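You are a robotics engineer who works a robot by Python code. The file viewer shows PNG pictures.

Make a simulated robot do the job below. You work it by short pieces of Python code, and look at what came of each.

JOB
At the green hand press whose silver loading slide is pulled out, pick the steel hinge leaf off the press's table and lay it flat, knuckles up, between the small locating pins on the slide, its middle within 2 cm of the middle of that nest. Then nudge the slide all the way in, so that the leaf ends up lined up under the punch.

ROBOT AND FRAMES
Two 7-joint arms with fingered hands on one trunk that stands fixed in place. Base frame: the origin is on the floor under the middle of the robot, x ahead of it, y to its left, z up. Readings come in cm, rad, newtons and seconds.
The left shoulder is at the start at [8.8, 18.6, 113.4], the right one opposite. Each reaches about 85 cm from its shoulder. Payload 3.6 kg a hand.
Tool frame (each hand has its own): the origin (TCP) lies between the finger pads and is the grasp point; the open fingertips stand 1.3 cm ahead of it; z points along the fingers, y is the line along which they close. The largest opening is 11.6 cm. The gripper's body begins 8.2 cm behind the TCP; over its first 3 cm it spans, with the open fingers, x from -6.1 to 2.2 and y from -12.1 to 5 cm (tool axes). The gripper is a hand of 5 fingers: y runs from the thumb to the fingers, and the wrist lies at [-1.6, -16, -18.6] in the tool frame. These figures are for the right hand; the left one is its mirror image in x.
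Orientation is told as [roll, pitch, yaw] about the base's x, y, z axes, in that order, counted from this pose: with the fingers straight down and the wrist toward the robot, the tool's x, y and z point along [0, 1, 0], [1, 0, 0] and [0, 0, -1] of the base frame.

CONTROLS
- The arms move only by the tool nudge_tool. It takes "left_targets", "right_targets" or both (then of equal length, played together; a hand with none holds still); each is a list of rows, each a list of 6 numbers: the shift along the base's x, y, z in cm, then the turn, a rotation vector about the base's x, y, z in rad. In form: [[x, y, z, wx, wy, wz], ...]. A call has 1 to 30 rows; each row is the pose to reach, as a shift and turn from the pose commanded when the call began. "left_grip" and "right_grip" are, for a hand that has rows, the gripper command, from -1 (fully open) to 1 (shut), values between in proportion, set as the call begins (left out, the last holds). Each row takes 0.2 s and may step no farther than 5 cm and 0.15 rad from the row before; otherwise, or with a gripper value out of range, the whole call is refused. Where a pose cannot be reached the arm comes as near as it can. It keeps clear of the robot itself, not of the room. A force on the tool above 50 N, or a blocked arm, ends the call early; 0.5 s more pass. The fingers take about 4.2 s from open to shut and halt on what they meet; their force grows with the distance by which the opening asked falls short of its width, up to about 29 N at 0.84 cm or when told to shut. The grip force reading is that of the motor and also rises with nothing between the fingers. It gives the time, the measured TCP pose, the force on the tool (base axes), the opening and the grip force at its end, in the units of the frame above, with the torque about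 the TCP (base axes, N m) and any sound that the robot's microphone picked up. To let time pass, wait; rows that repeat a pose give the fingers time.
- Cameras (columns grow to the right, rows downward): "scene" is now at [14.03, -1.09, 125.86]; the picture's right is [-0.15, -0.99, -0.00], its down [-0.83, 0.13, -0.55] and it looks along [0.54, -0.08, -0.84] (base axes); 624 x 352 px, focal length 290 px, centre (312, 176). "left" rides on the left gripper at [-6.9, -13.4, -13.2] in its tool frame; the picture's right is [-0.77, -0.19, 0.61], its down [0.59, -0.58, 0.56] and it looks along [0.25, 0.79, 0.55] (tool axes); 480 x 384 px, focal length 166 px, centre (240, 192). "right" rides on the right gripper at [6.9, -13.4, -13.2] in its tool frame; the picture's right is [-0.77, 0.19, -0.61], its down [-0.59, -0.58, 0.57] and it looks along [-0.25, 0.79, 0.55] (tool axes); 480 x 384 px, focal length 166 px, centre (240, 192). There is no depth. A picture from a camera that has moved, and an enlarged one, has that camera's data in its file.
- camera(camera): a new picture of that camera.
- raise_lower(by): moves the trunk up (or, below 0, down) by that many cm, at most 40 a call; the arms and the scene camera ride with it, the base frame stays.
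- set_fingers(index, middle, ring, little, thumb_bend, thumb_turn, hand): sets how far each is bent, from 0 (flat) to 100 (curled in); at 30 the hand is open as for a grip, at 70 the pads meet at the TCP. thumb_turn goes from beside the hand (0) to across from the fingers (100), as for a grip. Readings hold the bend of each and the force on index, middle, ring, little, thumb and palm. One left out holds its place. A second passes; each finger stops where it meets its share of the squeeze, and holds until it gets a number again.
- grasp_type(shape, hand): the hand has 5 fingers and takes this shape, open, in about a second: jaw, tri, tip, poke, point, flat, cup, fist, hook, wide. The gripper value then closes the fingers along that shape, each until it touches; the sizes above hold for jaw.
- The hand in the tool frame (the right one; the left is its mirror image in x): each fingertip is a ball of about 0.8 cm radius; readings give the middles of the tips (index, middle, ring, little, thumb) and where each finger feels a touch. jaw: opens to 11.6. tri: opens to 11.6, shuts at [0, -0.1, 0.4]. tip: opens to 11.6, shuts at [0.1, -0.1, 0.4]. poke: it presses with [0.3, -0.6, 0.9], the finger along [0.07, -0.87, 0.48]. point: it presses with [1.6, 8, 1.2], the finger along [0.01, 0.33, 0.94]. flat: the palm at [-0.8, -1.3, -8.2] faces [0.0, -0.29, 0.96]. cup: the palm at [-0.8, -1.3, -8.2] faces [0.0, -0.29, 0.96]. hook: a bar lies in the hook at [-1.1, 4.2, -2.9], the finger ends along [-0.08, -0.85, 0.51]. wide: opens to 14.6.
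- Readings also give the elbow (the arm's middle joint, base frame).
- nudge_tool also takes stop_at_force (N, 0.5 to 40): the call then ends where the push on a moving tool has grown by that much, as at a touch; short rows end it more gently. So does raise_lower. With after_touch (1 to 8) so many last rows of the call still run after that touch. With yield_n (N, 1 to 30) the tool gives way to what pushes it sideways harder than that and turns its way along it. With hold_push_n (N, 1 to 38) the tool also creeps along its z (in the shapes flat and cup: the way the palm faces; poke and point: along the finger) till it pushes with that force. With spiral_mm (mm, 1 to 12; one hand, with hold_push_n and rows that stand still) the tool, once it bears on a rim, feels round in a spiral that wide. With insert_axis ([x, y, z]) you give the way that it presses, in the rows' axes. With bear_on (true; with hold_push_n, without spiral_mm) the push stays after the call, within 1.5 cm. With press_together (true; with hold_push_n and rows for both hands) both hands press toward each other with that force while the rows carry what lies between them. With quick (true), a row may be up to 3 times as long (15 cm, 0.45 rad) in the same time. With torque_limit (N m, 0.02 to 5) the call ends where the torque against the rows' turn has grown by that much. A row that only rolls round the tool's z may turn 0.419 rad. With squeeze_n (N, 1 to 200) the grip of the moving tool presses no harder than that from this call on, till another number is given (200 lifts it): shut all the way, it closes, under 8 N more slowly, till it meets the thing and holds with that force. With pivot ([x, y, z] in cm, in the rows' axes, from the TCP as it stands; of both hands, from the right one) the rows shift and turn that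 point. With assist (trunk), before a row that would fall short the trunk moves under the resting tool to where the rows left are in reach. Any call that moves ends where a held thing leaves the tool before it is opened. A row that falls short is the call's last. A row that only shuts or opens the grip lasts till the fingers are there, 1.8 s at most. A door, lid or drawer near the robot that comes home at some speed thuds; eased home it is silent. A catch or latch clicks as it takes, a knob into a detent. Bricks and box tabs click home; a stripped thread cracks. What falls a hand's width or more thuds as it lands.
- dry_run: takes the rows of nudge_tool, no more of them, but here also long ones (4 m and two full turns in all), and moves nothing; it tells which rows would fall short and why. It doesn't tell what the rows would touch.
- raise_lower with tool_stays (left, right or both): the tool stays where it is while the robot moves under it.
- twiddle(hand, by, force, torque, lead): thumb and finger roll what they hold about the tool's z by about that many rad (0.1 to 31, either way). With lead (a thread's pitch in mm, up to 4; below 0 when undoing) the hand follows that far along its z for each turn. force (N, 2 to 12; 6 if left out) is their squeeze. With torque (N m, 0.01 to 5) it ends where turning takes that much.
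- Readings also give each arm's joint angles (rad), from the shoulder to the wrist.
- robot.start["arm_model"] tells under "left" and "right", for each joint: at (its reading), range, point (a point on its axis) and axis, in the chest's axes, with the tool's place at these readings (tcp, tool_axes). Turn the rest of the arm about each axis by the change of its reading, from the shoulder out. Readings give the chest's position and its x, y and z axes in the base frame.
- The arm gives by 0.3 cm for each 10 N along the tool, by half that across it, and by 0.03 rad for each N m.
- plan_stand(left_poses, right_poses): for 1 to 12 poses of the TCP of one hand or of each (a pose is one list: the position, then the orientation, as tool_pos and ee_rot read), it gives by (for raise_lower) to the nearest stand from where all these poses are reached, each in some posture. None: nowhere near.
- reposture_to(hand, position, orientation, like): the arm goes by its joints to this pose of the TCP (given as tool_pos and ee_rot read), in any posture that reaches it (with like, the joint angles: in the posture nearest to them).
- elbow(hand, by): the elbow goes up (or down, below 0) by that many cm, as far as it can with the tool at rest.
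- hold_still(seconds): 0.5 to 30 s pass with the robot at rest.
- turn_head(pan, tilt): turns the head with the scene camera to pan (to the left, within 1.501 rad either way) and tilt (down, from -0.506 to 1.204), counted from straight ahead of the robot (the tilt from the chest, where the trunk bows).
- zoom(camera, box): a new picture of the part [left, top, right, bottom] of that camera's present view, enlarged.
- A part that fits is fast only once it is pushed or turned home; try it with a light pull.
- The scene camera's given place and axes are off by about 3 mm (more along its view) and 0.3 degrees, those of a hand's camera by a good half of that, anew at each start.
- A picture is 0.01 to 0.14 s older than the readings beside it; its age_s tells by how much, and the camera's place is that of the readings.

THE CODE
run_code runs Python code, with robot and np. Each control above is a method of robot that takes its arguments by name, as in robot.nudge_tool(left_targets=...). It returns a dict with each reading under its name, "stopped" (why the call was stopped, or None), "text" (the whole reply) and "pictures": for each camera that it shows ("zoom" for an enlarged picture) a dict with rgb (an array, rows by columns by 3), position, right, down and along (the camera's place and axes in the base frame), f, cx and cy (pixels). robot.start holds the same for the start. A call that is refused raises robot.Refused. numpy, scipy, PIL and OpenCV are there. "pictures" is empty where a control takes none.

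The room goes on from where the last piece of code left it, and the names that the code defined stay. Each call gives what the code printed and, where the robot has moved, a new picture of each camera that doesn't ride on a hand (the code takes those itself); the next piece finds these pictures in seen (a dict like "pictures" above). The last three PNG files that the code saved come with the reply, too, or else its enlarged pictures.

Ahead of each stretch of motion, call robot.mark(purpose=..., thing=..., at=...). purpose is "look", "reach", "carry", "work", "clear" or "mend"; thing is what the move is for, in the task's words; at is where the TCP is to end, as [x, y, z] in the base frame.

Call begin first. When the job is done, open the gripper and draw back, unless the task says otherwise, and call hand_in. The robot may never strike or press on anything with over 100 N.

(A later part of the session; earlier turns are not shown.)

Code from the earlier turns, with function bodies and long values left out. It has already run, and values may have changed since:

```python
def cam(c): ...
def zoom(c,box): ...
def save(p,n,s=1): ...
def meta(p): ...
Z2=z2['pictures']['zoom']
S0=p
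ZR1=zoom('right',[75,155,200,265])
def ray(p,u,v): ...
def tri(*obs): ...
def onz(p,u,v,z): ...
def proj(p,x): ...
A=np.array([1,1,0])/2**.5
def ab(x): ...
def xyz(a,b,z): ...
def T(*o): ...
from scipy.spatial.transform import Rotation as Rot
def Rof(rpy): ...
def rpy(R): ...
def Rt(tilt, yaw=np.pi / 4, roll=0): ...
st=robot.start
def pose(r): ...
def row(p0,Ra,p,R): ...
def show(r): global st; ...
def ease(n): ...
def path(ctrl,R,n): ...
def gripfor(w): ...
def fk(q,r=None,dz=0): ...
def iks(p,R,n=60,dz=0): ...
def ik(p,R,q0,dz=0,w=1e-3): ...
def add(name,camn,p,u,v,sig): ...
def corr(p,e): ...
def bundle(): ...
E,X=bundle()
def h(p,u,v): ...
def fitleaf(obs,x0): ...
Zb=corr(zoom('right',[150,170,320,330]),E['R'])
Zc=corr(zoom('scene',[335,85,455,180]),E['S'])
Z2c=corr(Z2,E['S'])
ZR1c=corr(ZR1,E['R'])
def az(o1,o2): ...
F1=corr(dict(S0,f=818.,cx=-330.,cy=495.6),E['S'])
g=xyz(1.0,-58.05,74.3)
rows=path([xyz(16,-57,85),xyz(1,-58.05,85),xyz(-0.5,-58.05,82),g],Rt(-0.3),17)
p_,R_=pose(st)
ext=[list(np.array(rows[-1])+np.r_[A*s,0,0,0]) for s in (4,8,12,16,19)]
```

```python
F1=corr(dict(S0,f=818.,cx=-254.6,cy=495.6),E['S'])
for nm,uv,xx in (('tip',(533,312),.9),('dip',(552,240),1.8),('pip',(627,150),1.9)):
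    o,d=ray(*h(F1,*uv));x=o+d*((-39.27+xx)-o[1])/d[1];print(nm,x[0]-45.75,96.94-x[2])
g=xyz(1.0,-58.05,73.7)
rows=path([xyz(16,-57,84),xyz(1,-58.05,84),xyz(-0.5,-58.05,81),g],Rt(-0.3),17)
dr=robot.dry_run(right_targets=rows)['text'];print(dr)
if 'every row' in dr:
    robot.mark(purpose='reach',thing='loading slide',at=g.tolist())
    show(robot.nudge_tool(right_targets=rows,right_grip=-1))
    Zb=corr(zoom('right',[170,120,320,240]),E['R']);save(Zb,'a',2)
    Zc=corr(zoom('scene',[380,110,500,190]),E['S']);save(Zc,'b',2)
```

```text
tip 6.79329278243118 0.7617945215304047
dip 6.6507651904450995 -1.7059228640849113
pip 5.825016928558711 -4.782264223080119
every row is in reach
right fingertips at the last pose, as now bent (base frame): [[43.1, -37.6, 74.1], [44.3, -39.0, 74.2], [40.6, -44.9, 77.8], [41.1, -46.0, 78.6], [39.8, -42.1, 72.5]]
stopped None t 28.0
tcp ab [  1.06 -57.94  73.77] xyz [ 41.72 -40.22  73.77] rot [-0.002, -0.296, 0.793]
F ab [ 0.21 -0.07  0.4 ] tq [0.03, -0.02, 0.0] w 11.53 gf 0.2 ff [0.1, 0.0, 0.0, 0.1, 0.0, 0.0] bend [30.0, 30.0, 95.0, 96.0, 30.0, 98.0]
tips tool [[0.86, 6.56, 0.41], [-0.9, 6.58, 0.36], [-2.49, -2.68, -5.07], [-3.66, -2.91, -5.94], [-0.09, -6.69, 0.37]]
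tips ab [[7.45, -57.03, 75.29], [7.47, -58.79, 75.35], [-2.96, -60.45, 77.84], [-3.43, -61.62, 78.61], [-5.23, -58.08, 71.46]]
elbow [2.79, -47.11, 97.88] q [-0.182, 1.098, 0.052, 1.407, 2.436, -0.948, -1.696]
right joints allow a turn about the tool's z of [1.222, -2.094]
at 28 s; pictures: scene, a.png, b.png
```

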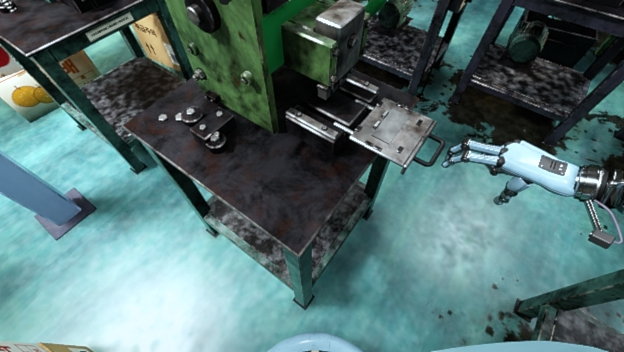

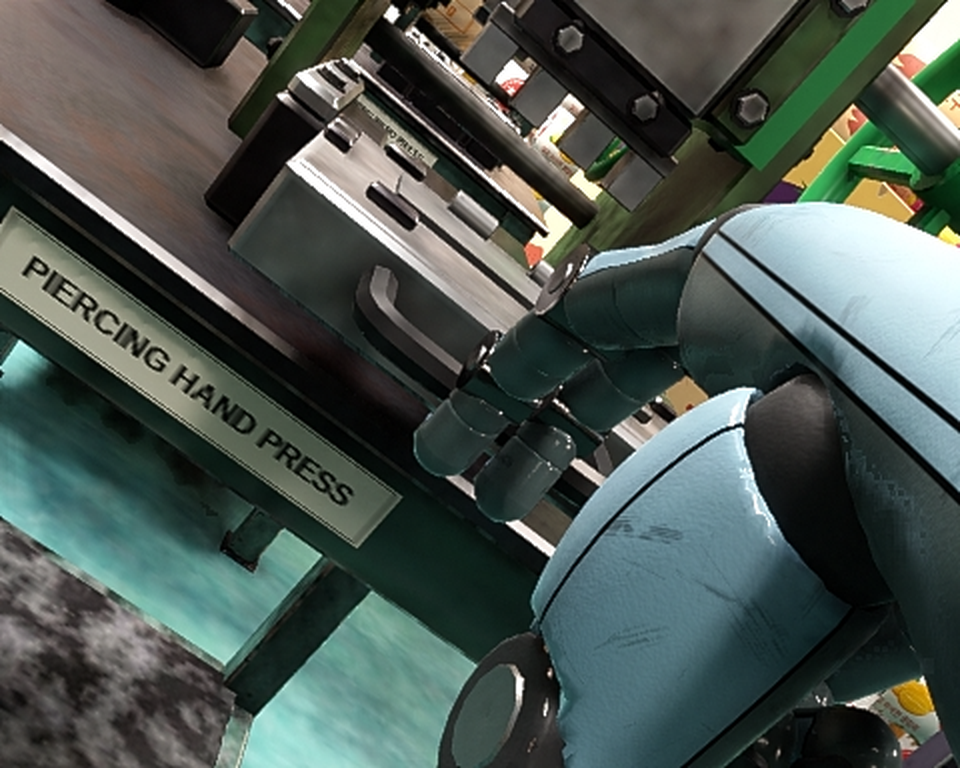

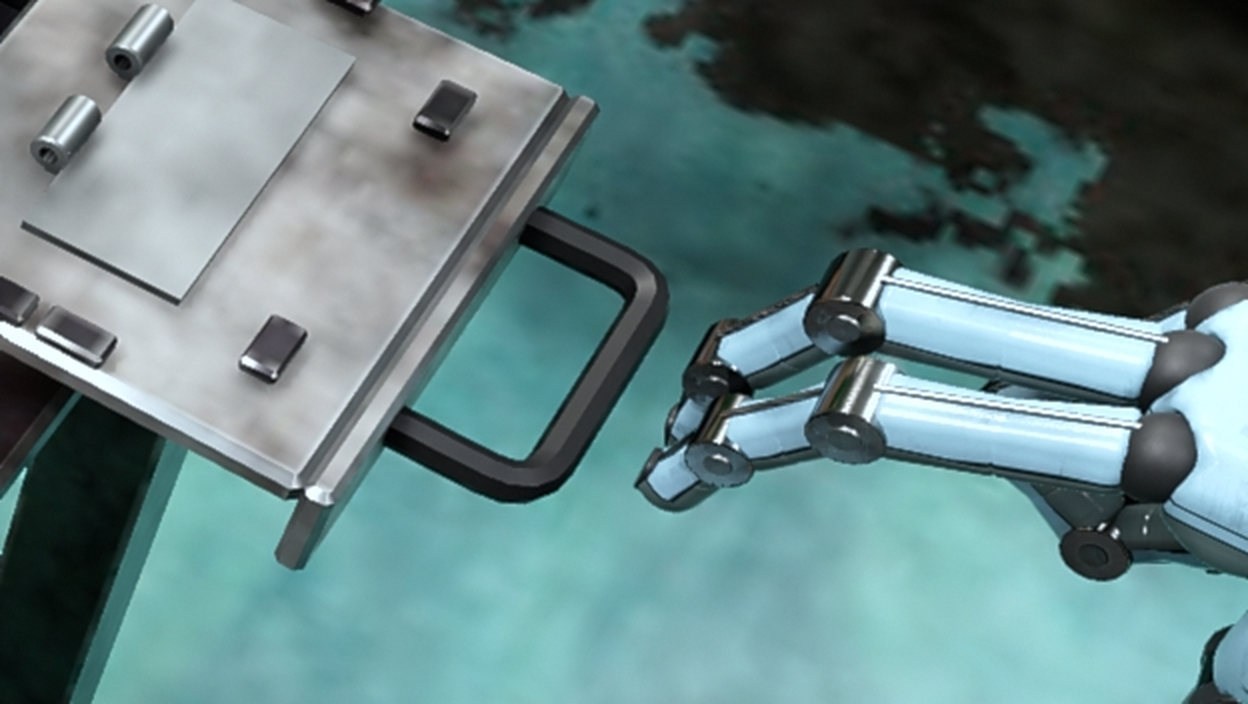

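```python
p_,_=pose(st)
rows=[list(map(float,xyz(s,0,-0.55)))+[0,0,0] for s in np.linspace(1,19,19)]
dr=robot.dry_run(right_targets=rows)['text'];print(dr)
if 'every row' in dr:
    robot.mark(purpose='work',thing='loading slide',at=(p_+xyz(17,0,-0.55)).tolist())
    show(robot.nudge_tool(right_targets=rows,stop_at_force=12))
    Zb=corr(zoom('right',[150,100,320,240]),E['R']);save(Zb,'a',2)
    Zc=corr(zoom('scene',[280,65,420,165]),E['S']);save(Zc,'b',2)
    Zd=corr(zoom('left',[320,170,440,266]),E['L']);save(Zd,'c',2)
```

```text
every row is in reach
right fingertips at the last pose, as now bent (base frame): [[59.0, -21.6, 74.8], [60.2, -22.9, 74.8], [54.0, -31.4, 77.3], [54.6, -32.6, 78.1], [50.7, -31.2, 70.8]]
stopped stopped in row 18 (right hand): the force on the tool changed by as much as was asked; the commanded pose now lies on the row's line, as far along as the tool got t 35.9
tcp ab [ 17.76 -57.9   73.41] xyz [ 53.5  -28.38  73.41] rot [-0.004, -0.311, 0.785]
F ab [-10.11   0.78   2.1 ] tq [0.29, -0.3, -0.04] w 11.53 gf 0.0 ff [0.2, 10.1, 0.0, 0.0, 0.1, 0.0] bend [30.0, 32.0, 95.0, 96.0, 30.0, 98.0]
tips tool [[0.82, 6.64, 0.53], [-0.82, 6.24, 0.53], [-2.49, -2.68, -5.07], [-3.66, -2.91, -5.94], [-0.09, -6.69, 0.37]]
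tips ab [[24.25, -57.08, 74.93], [23.86, -58.72, 74.82], [13.66, -60.37, 77.43], [13.17, -61.53, 78.19], [11.51, -57.99, 71.01]]
elbow [11.98, -45.1, 94.65] q [0.215, 1.026, -0.286, 1.468, 2.224, -0.646, -1.417]
right_touch [None, [-0.9, 7.48, -0.21], None, None, None]
right joints allow a turn about the tool's z of [0.349, -1.047]
heard click
stopped in row 18 (right hand) the force on the tool changed by as much as was asked; the commanded pose now lies on the row's line, as far along as the tool got
at 36 s; pictures: scene, a.png, b.png, c.png
```

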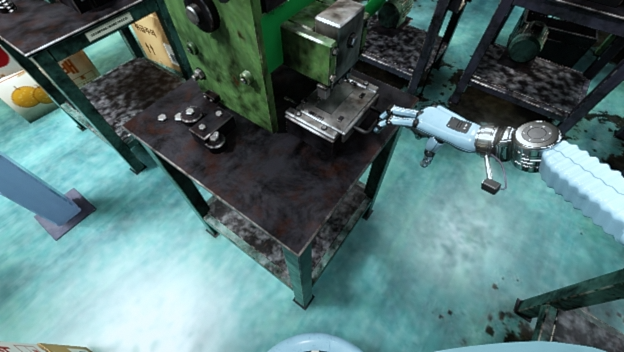

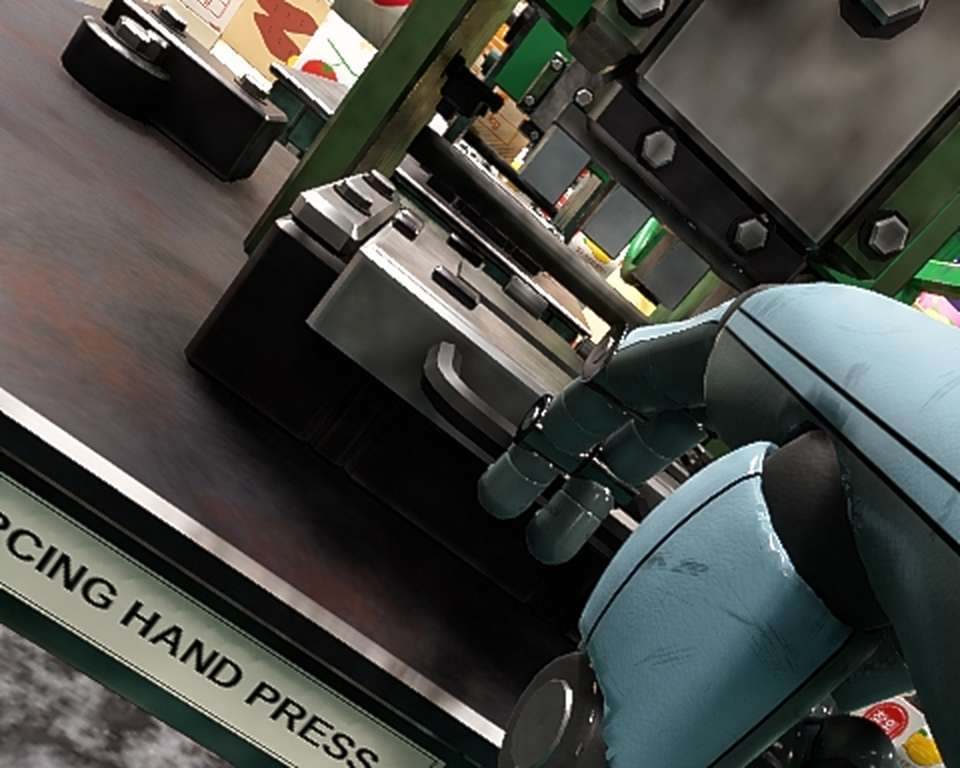

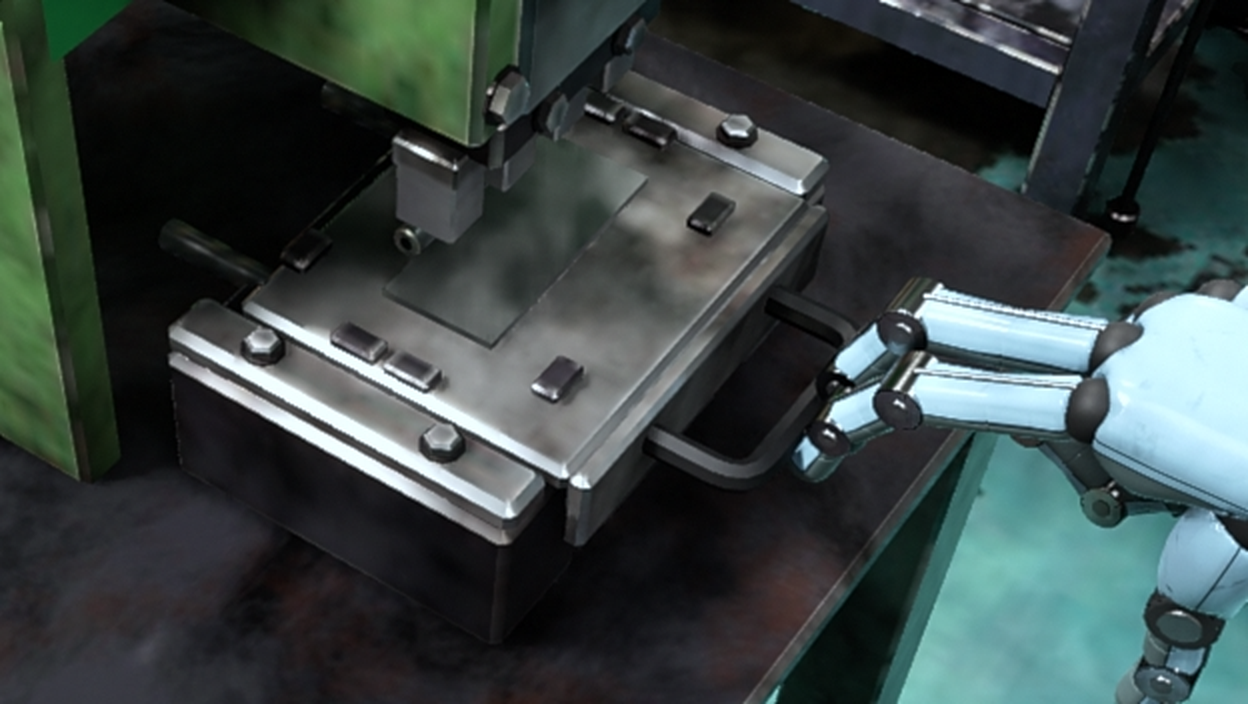

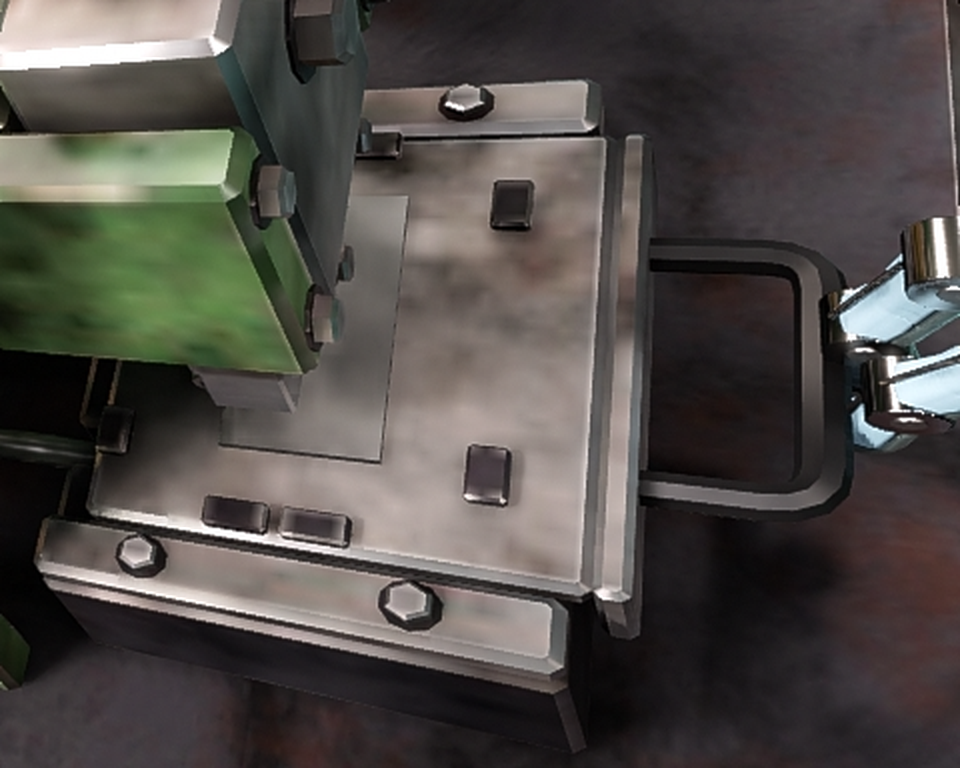

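```python
for n,a,b in [('pin2',(359,338),(235,513)),('pin3',(413,368),(315,526)),('pin7',(557,375),(488,473)),('pin6',(711,211),(512,203)),('bolt1',(261,341),(138,550)),('bolt2',(442,438),(408,601)),('leaf3',(383,289),(220,443)),('leaf2',(492,344),(382,459)),('leaf1',(649,177),(408,196)),('punch fl',(452,243),(292,411)),('punch bl',(397,217),(214,404))]:
    print(n,T(h(Zc,*a),h(Zd,*b)))
```

```text
pin2 (array([ 38.32, -50.56,  77.44]), array([0.18, 0.18]))
pin3 (array([ 36.18, -50.61,  77.28]), array([0.19, 0.19]))
pin7 (array([ 32.18, -53.15,  77.25]), array([0.16, 0.16]))
pin6 (array([ 32.25, -63.05,  77.03]), array([0.18, 0.18]))
bolt1 (array([ 40.97, -48.77,  77.2 ]), array([0.14, 0.14]))
bolt2 (array([ 33.72, -48.77,  77.13]), array([0.18, 0.18]))
leaf3 (array([ 39.15, -53.07,  77.23]), array([0.18, 0.18]))
leaf2 (array([ 34.8 , -53.28,  77.02]), array([0.15, 0.15]))
leaf1 (array([ 35.01, -63.43,  76.89]), array([0.2, 0.2]))
punch fl (array([ 36.33, -52.77,  80.93]), array([0.23, 0.23]))
punch bl (array([ 38.4 , -52.7 ,  80.98]), array([0.21, 0.21]))
at 36 s; pictures: none, as the robot has not moved
```

```python
g=xyz(6,-57.9,80)
rows=path([xyz(10,-57.9,73.8),g],Rt(-0.3),9)
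dr=robot.dry_run(right_targets=rows)['text'];print(dr)
if 'every row' in dr:
    robot.mark(purpose='clear',thing='loading slide',at=g.tolist())
    show(robot.nudge_tool(right_targets=rows))
    Ze=corr(zoom('right',[150,100,300,220]),E['R']);save(Ze,'a',2)
    Zf=corr(zoom('scene',[280,65,420,165]),E['S']);save(Zf,'b',2)
    Zg=corr(zoom('left',[320,170,440,266]),E['L']);save(Zg,'c',2)
```

```text
every row is in reach
right fingertips at the last pose, as now bent (base frame): [[49.3, -31.3, 81.2], [50.4, -32.7, 81.1], [44.3, -41.1, 83.9], [44.9, -42.3, 84.7], [41.0, -41.0, 77.5]]
stopped None t 38.0
tcp ab [  6.22 -57.88  79.7 ] xyz [ 45.32 -36.53  79.7 ] rot [0.003, -0.292, 0.789]
F ab [-0.21 -0.64  0.  ] tq [-0.01, 0.01, 0.01] w 11.58 gf 0.1 ff [0.1, 0.0, 0.1, 0.0, 0.0, 0.0] bend [30.0, 30.0, 95.0, 96.0, 30.0, 98.0]
tips tool [[0.82, 6.64, 0.53], [-0.94, 6.58, 0.41], [-2.49, -2.68, -5.07], [-3.66, -2.91, -5.94], [-0.09, -6.69, 0.37]]
tips ab [[12.72, -57.03, 81.11], [12.64, -58.79, 81.2], [2.2, -60.4, 83.78], [1.74, -61.57, 84.54], [-0.08, -57.99, 77.42]]
elbow [4.21, -48.65, 100.88] q [-0.166, 1.216, 0.059, 1.613, 2.409, -0.798, -1.475]
right joints allow a turn about the tool's z of [1.047, -2.443]
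at 38 s; pictures: scene, a.png, b.png, c.png
```

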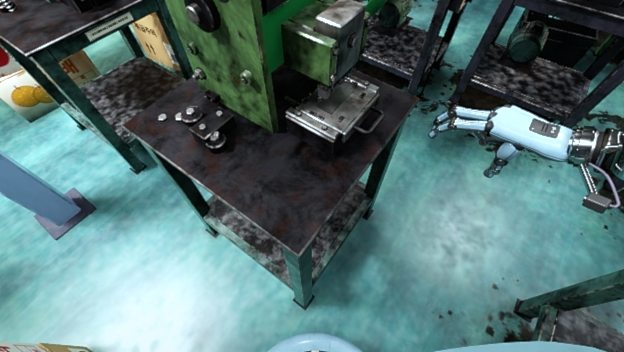

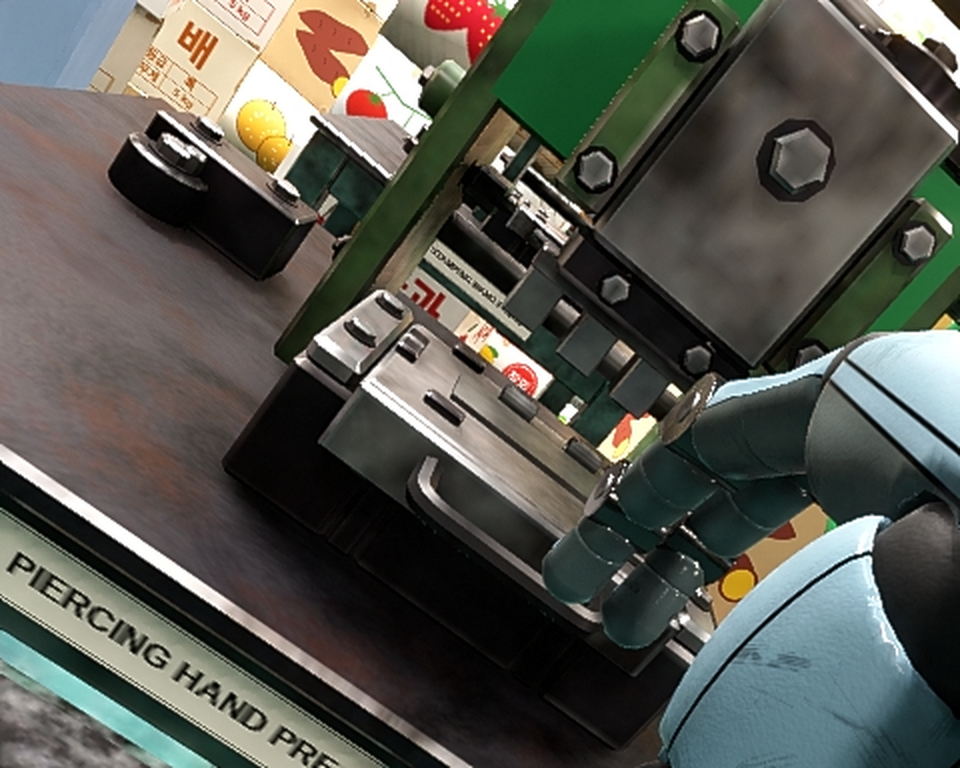

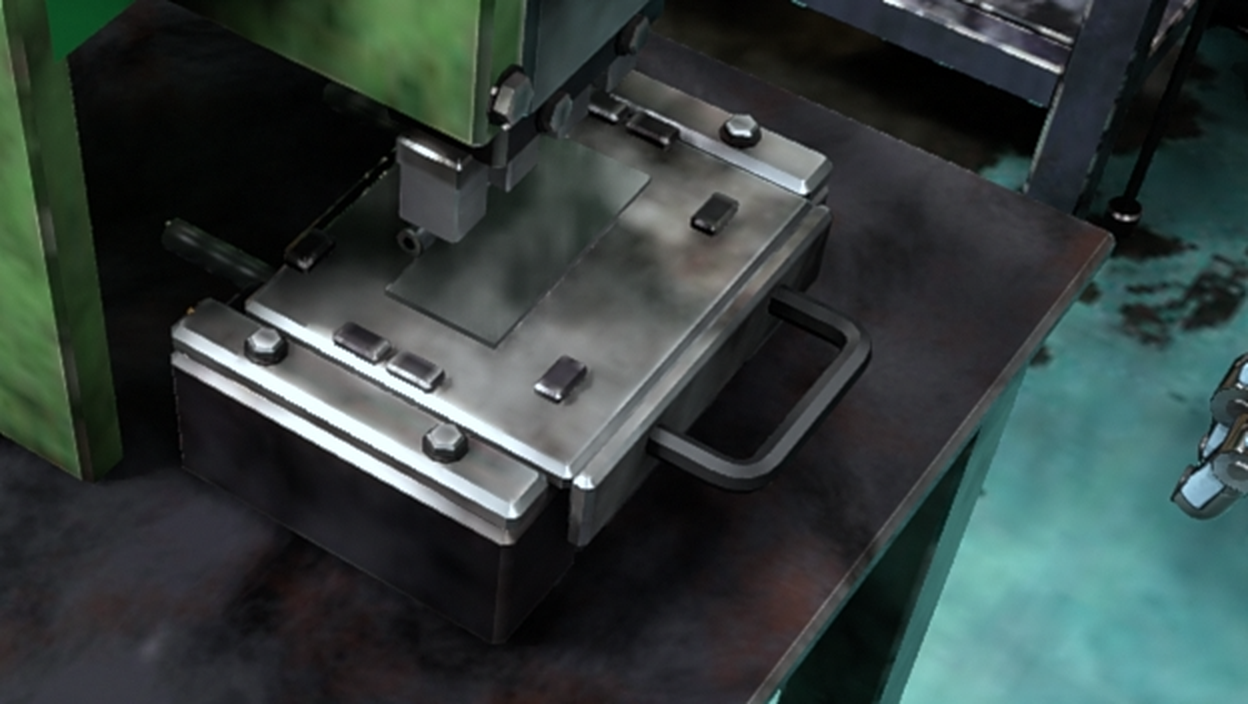

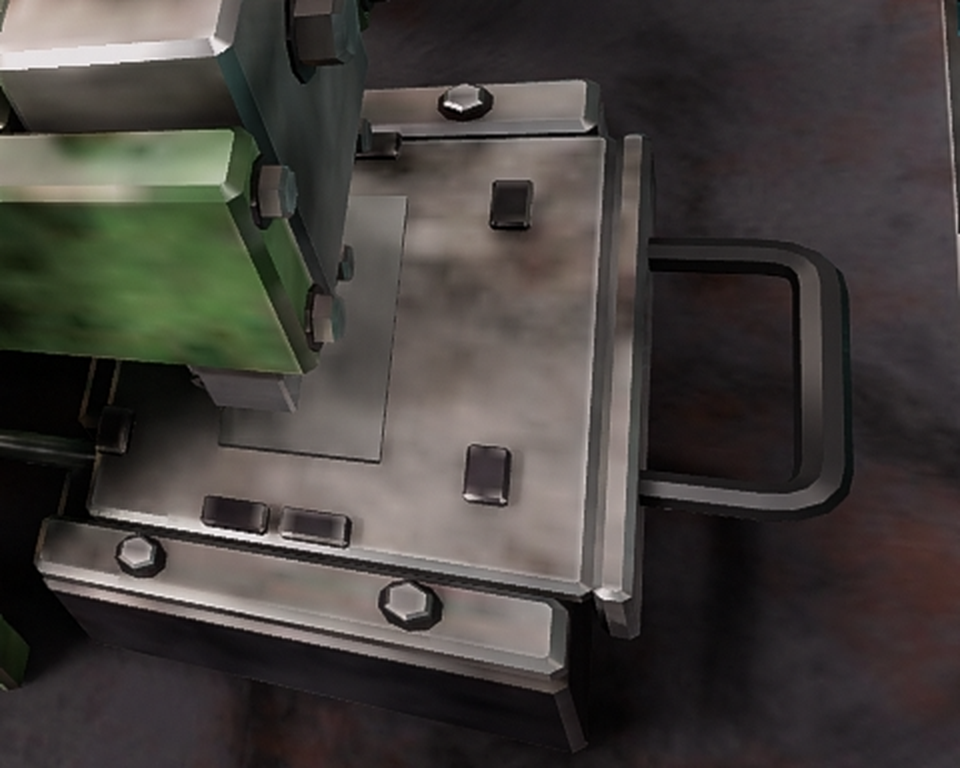

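Request:
hand_in()

```text
Handed in.
```

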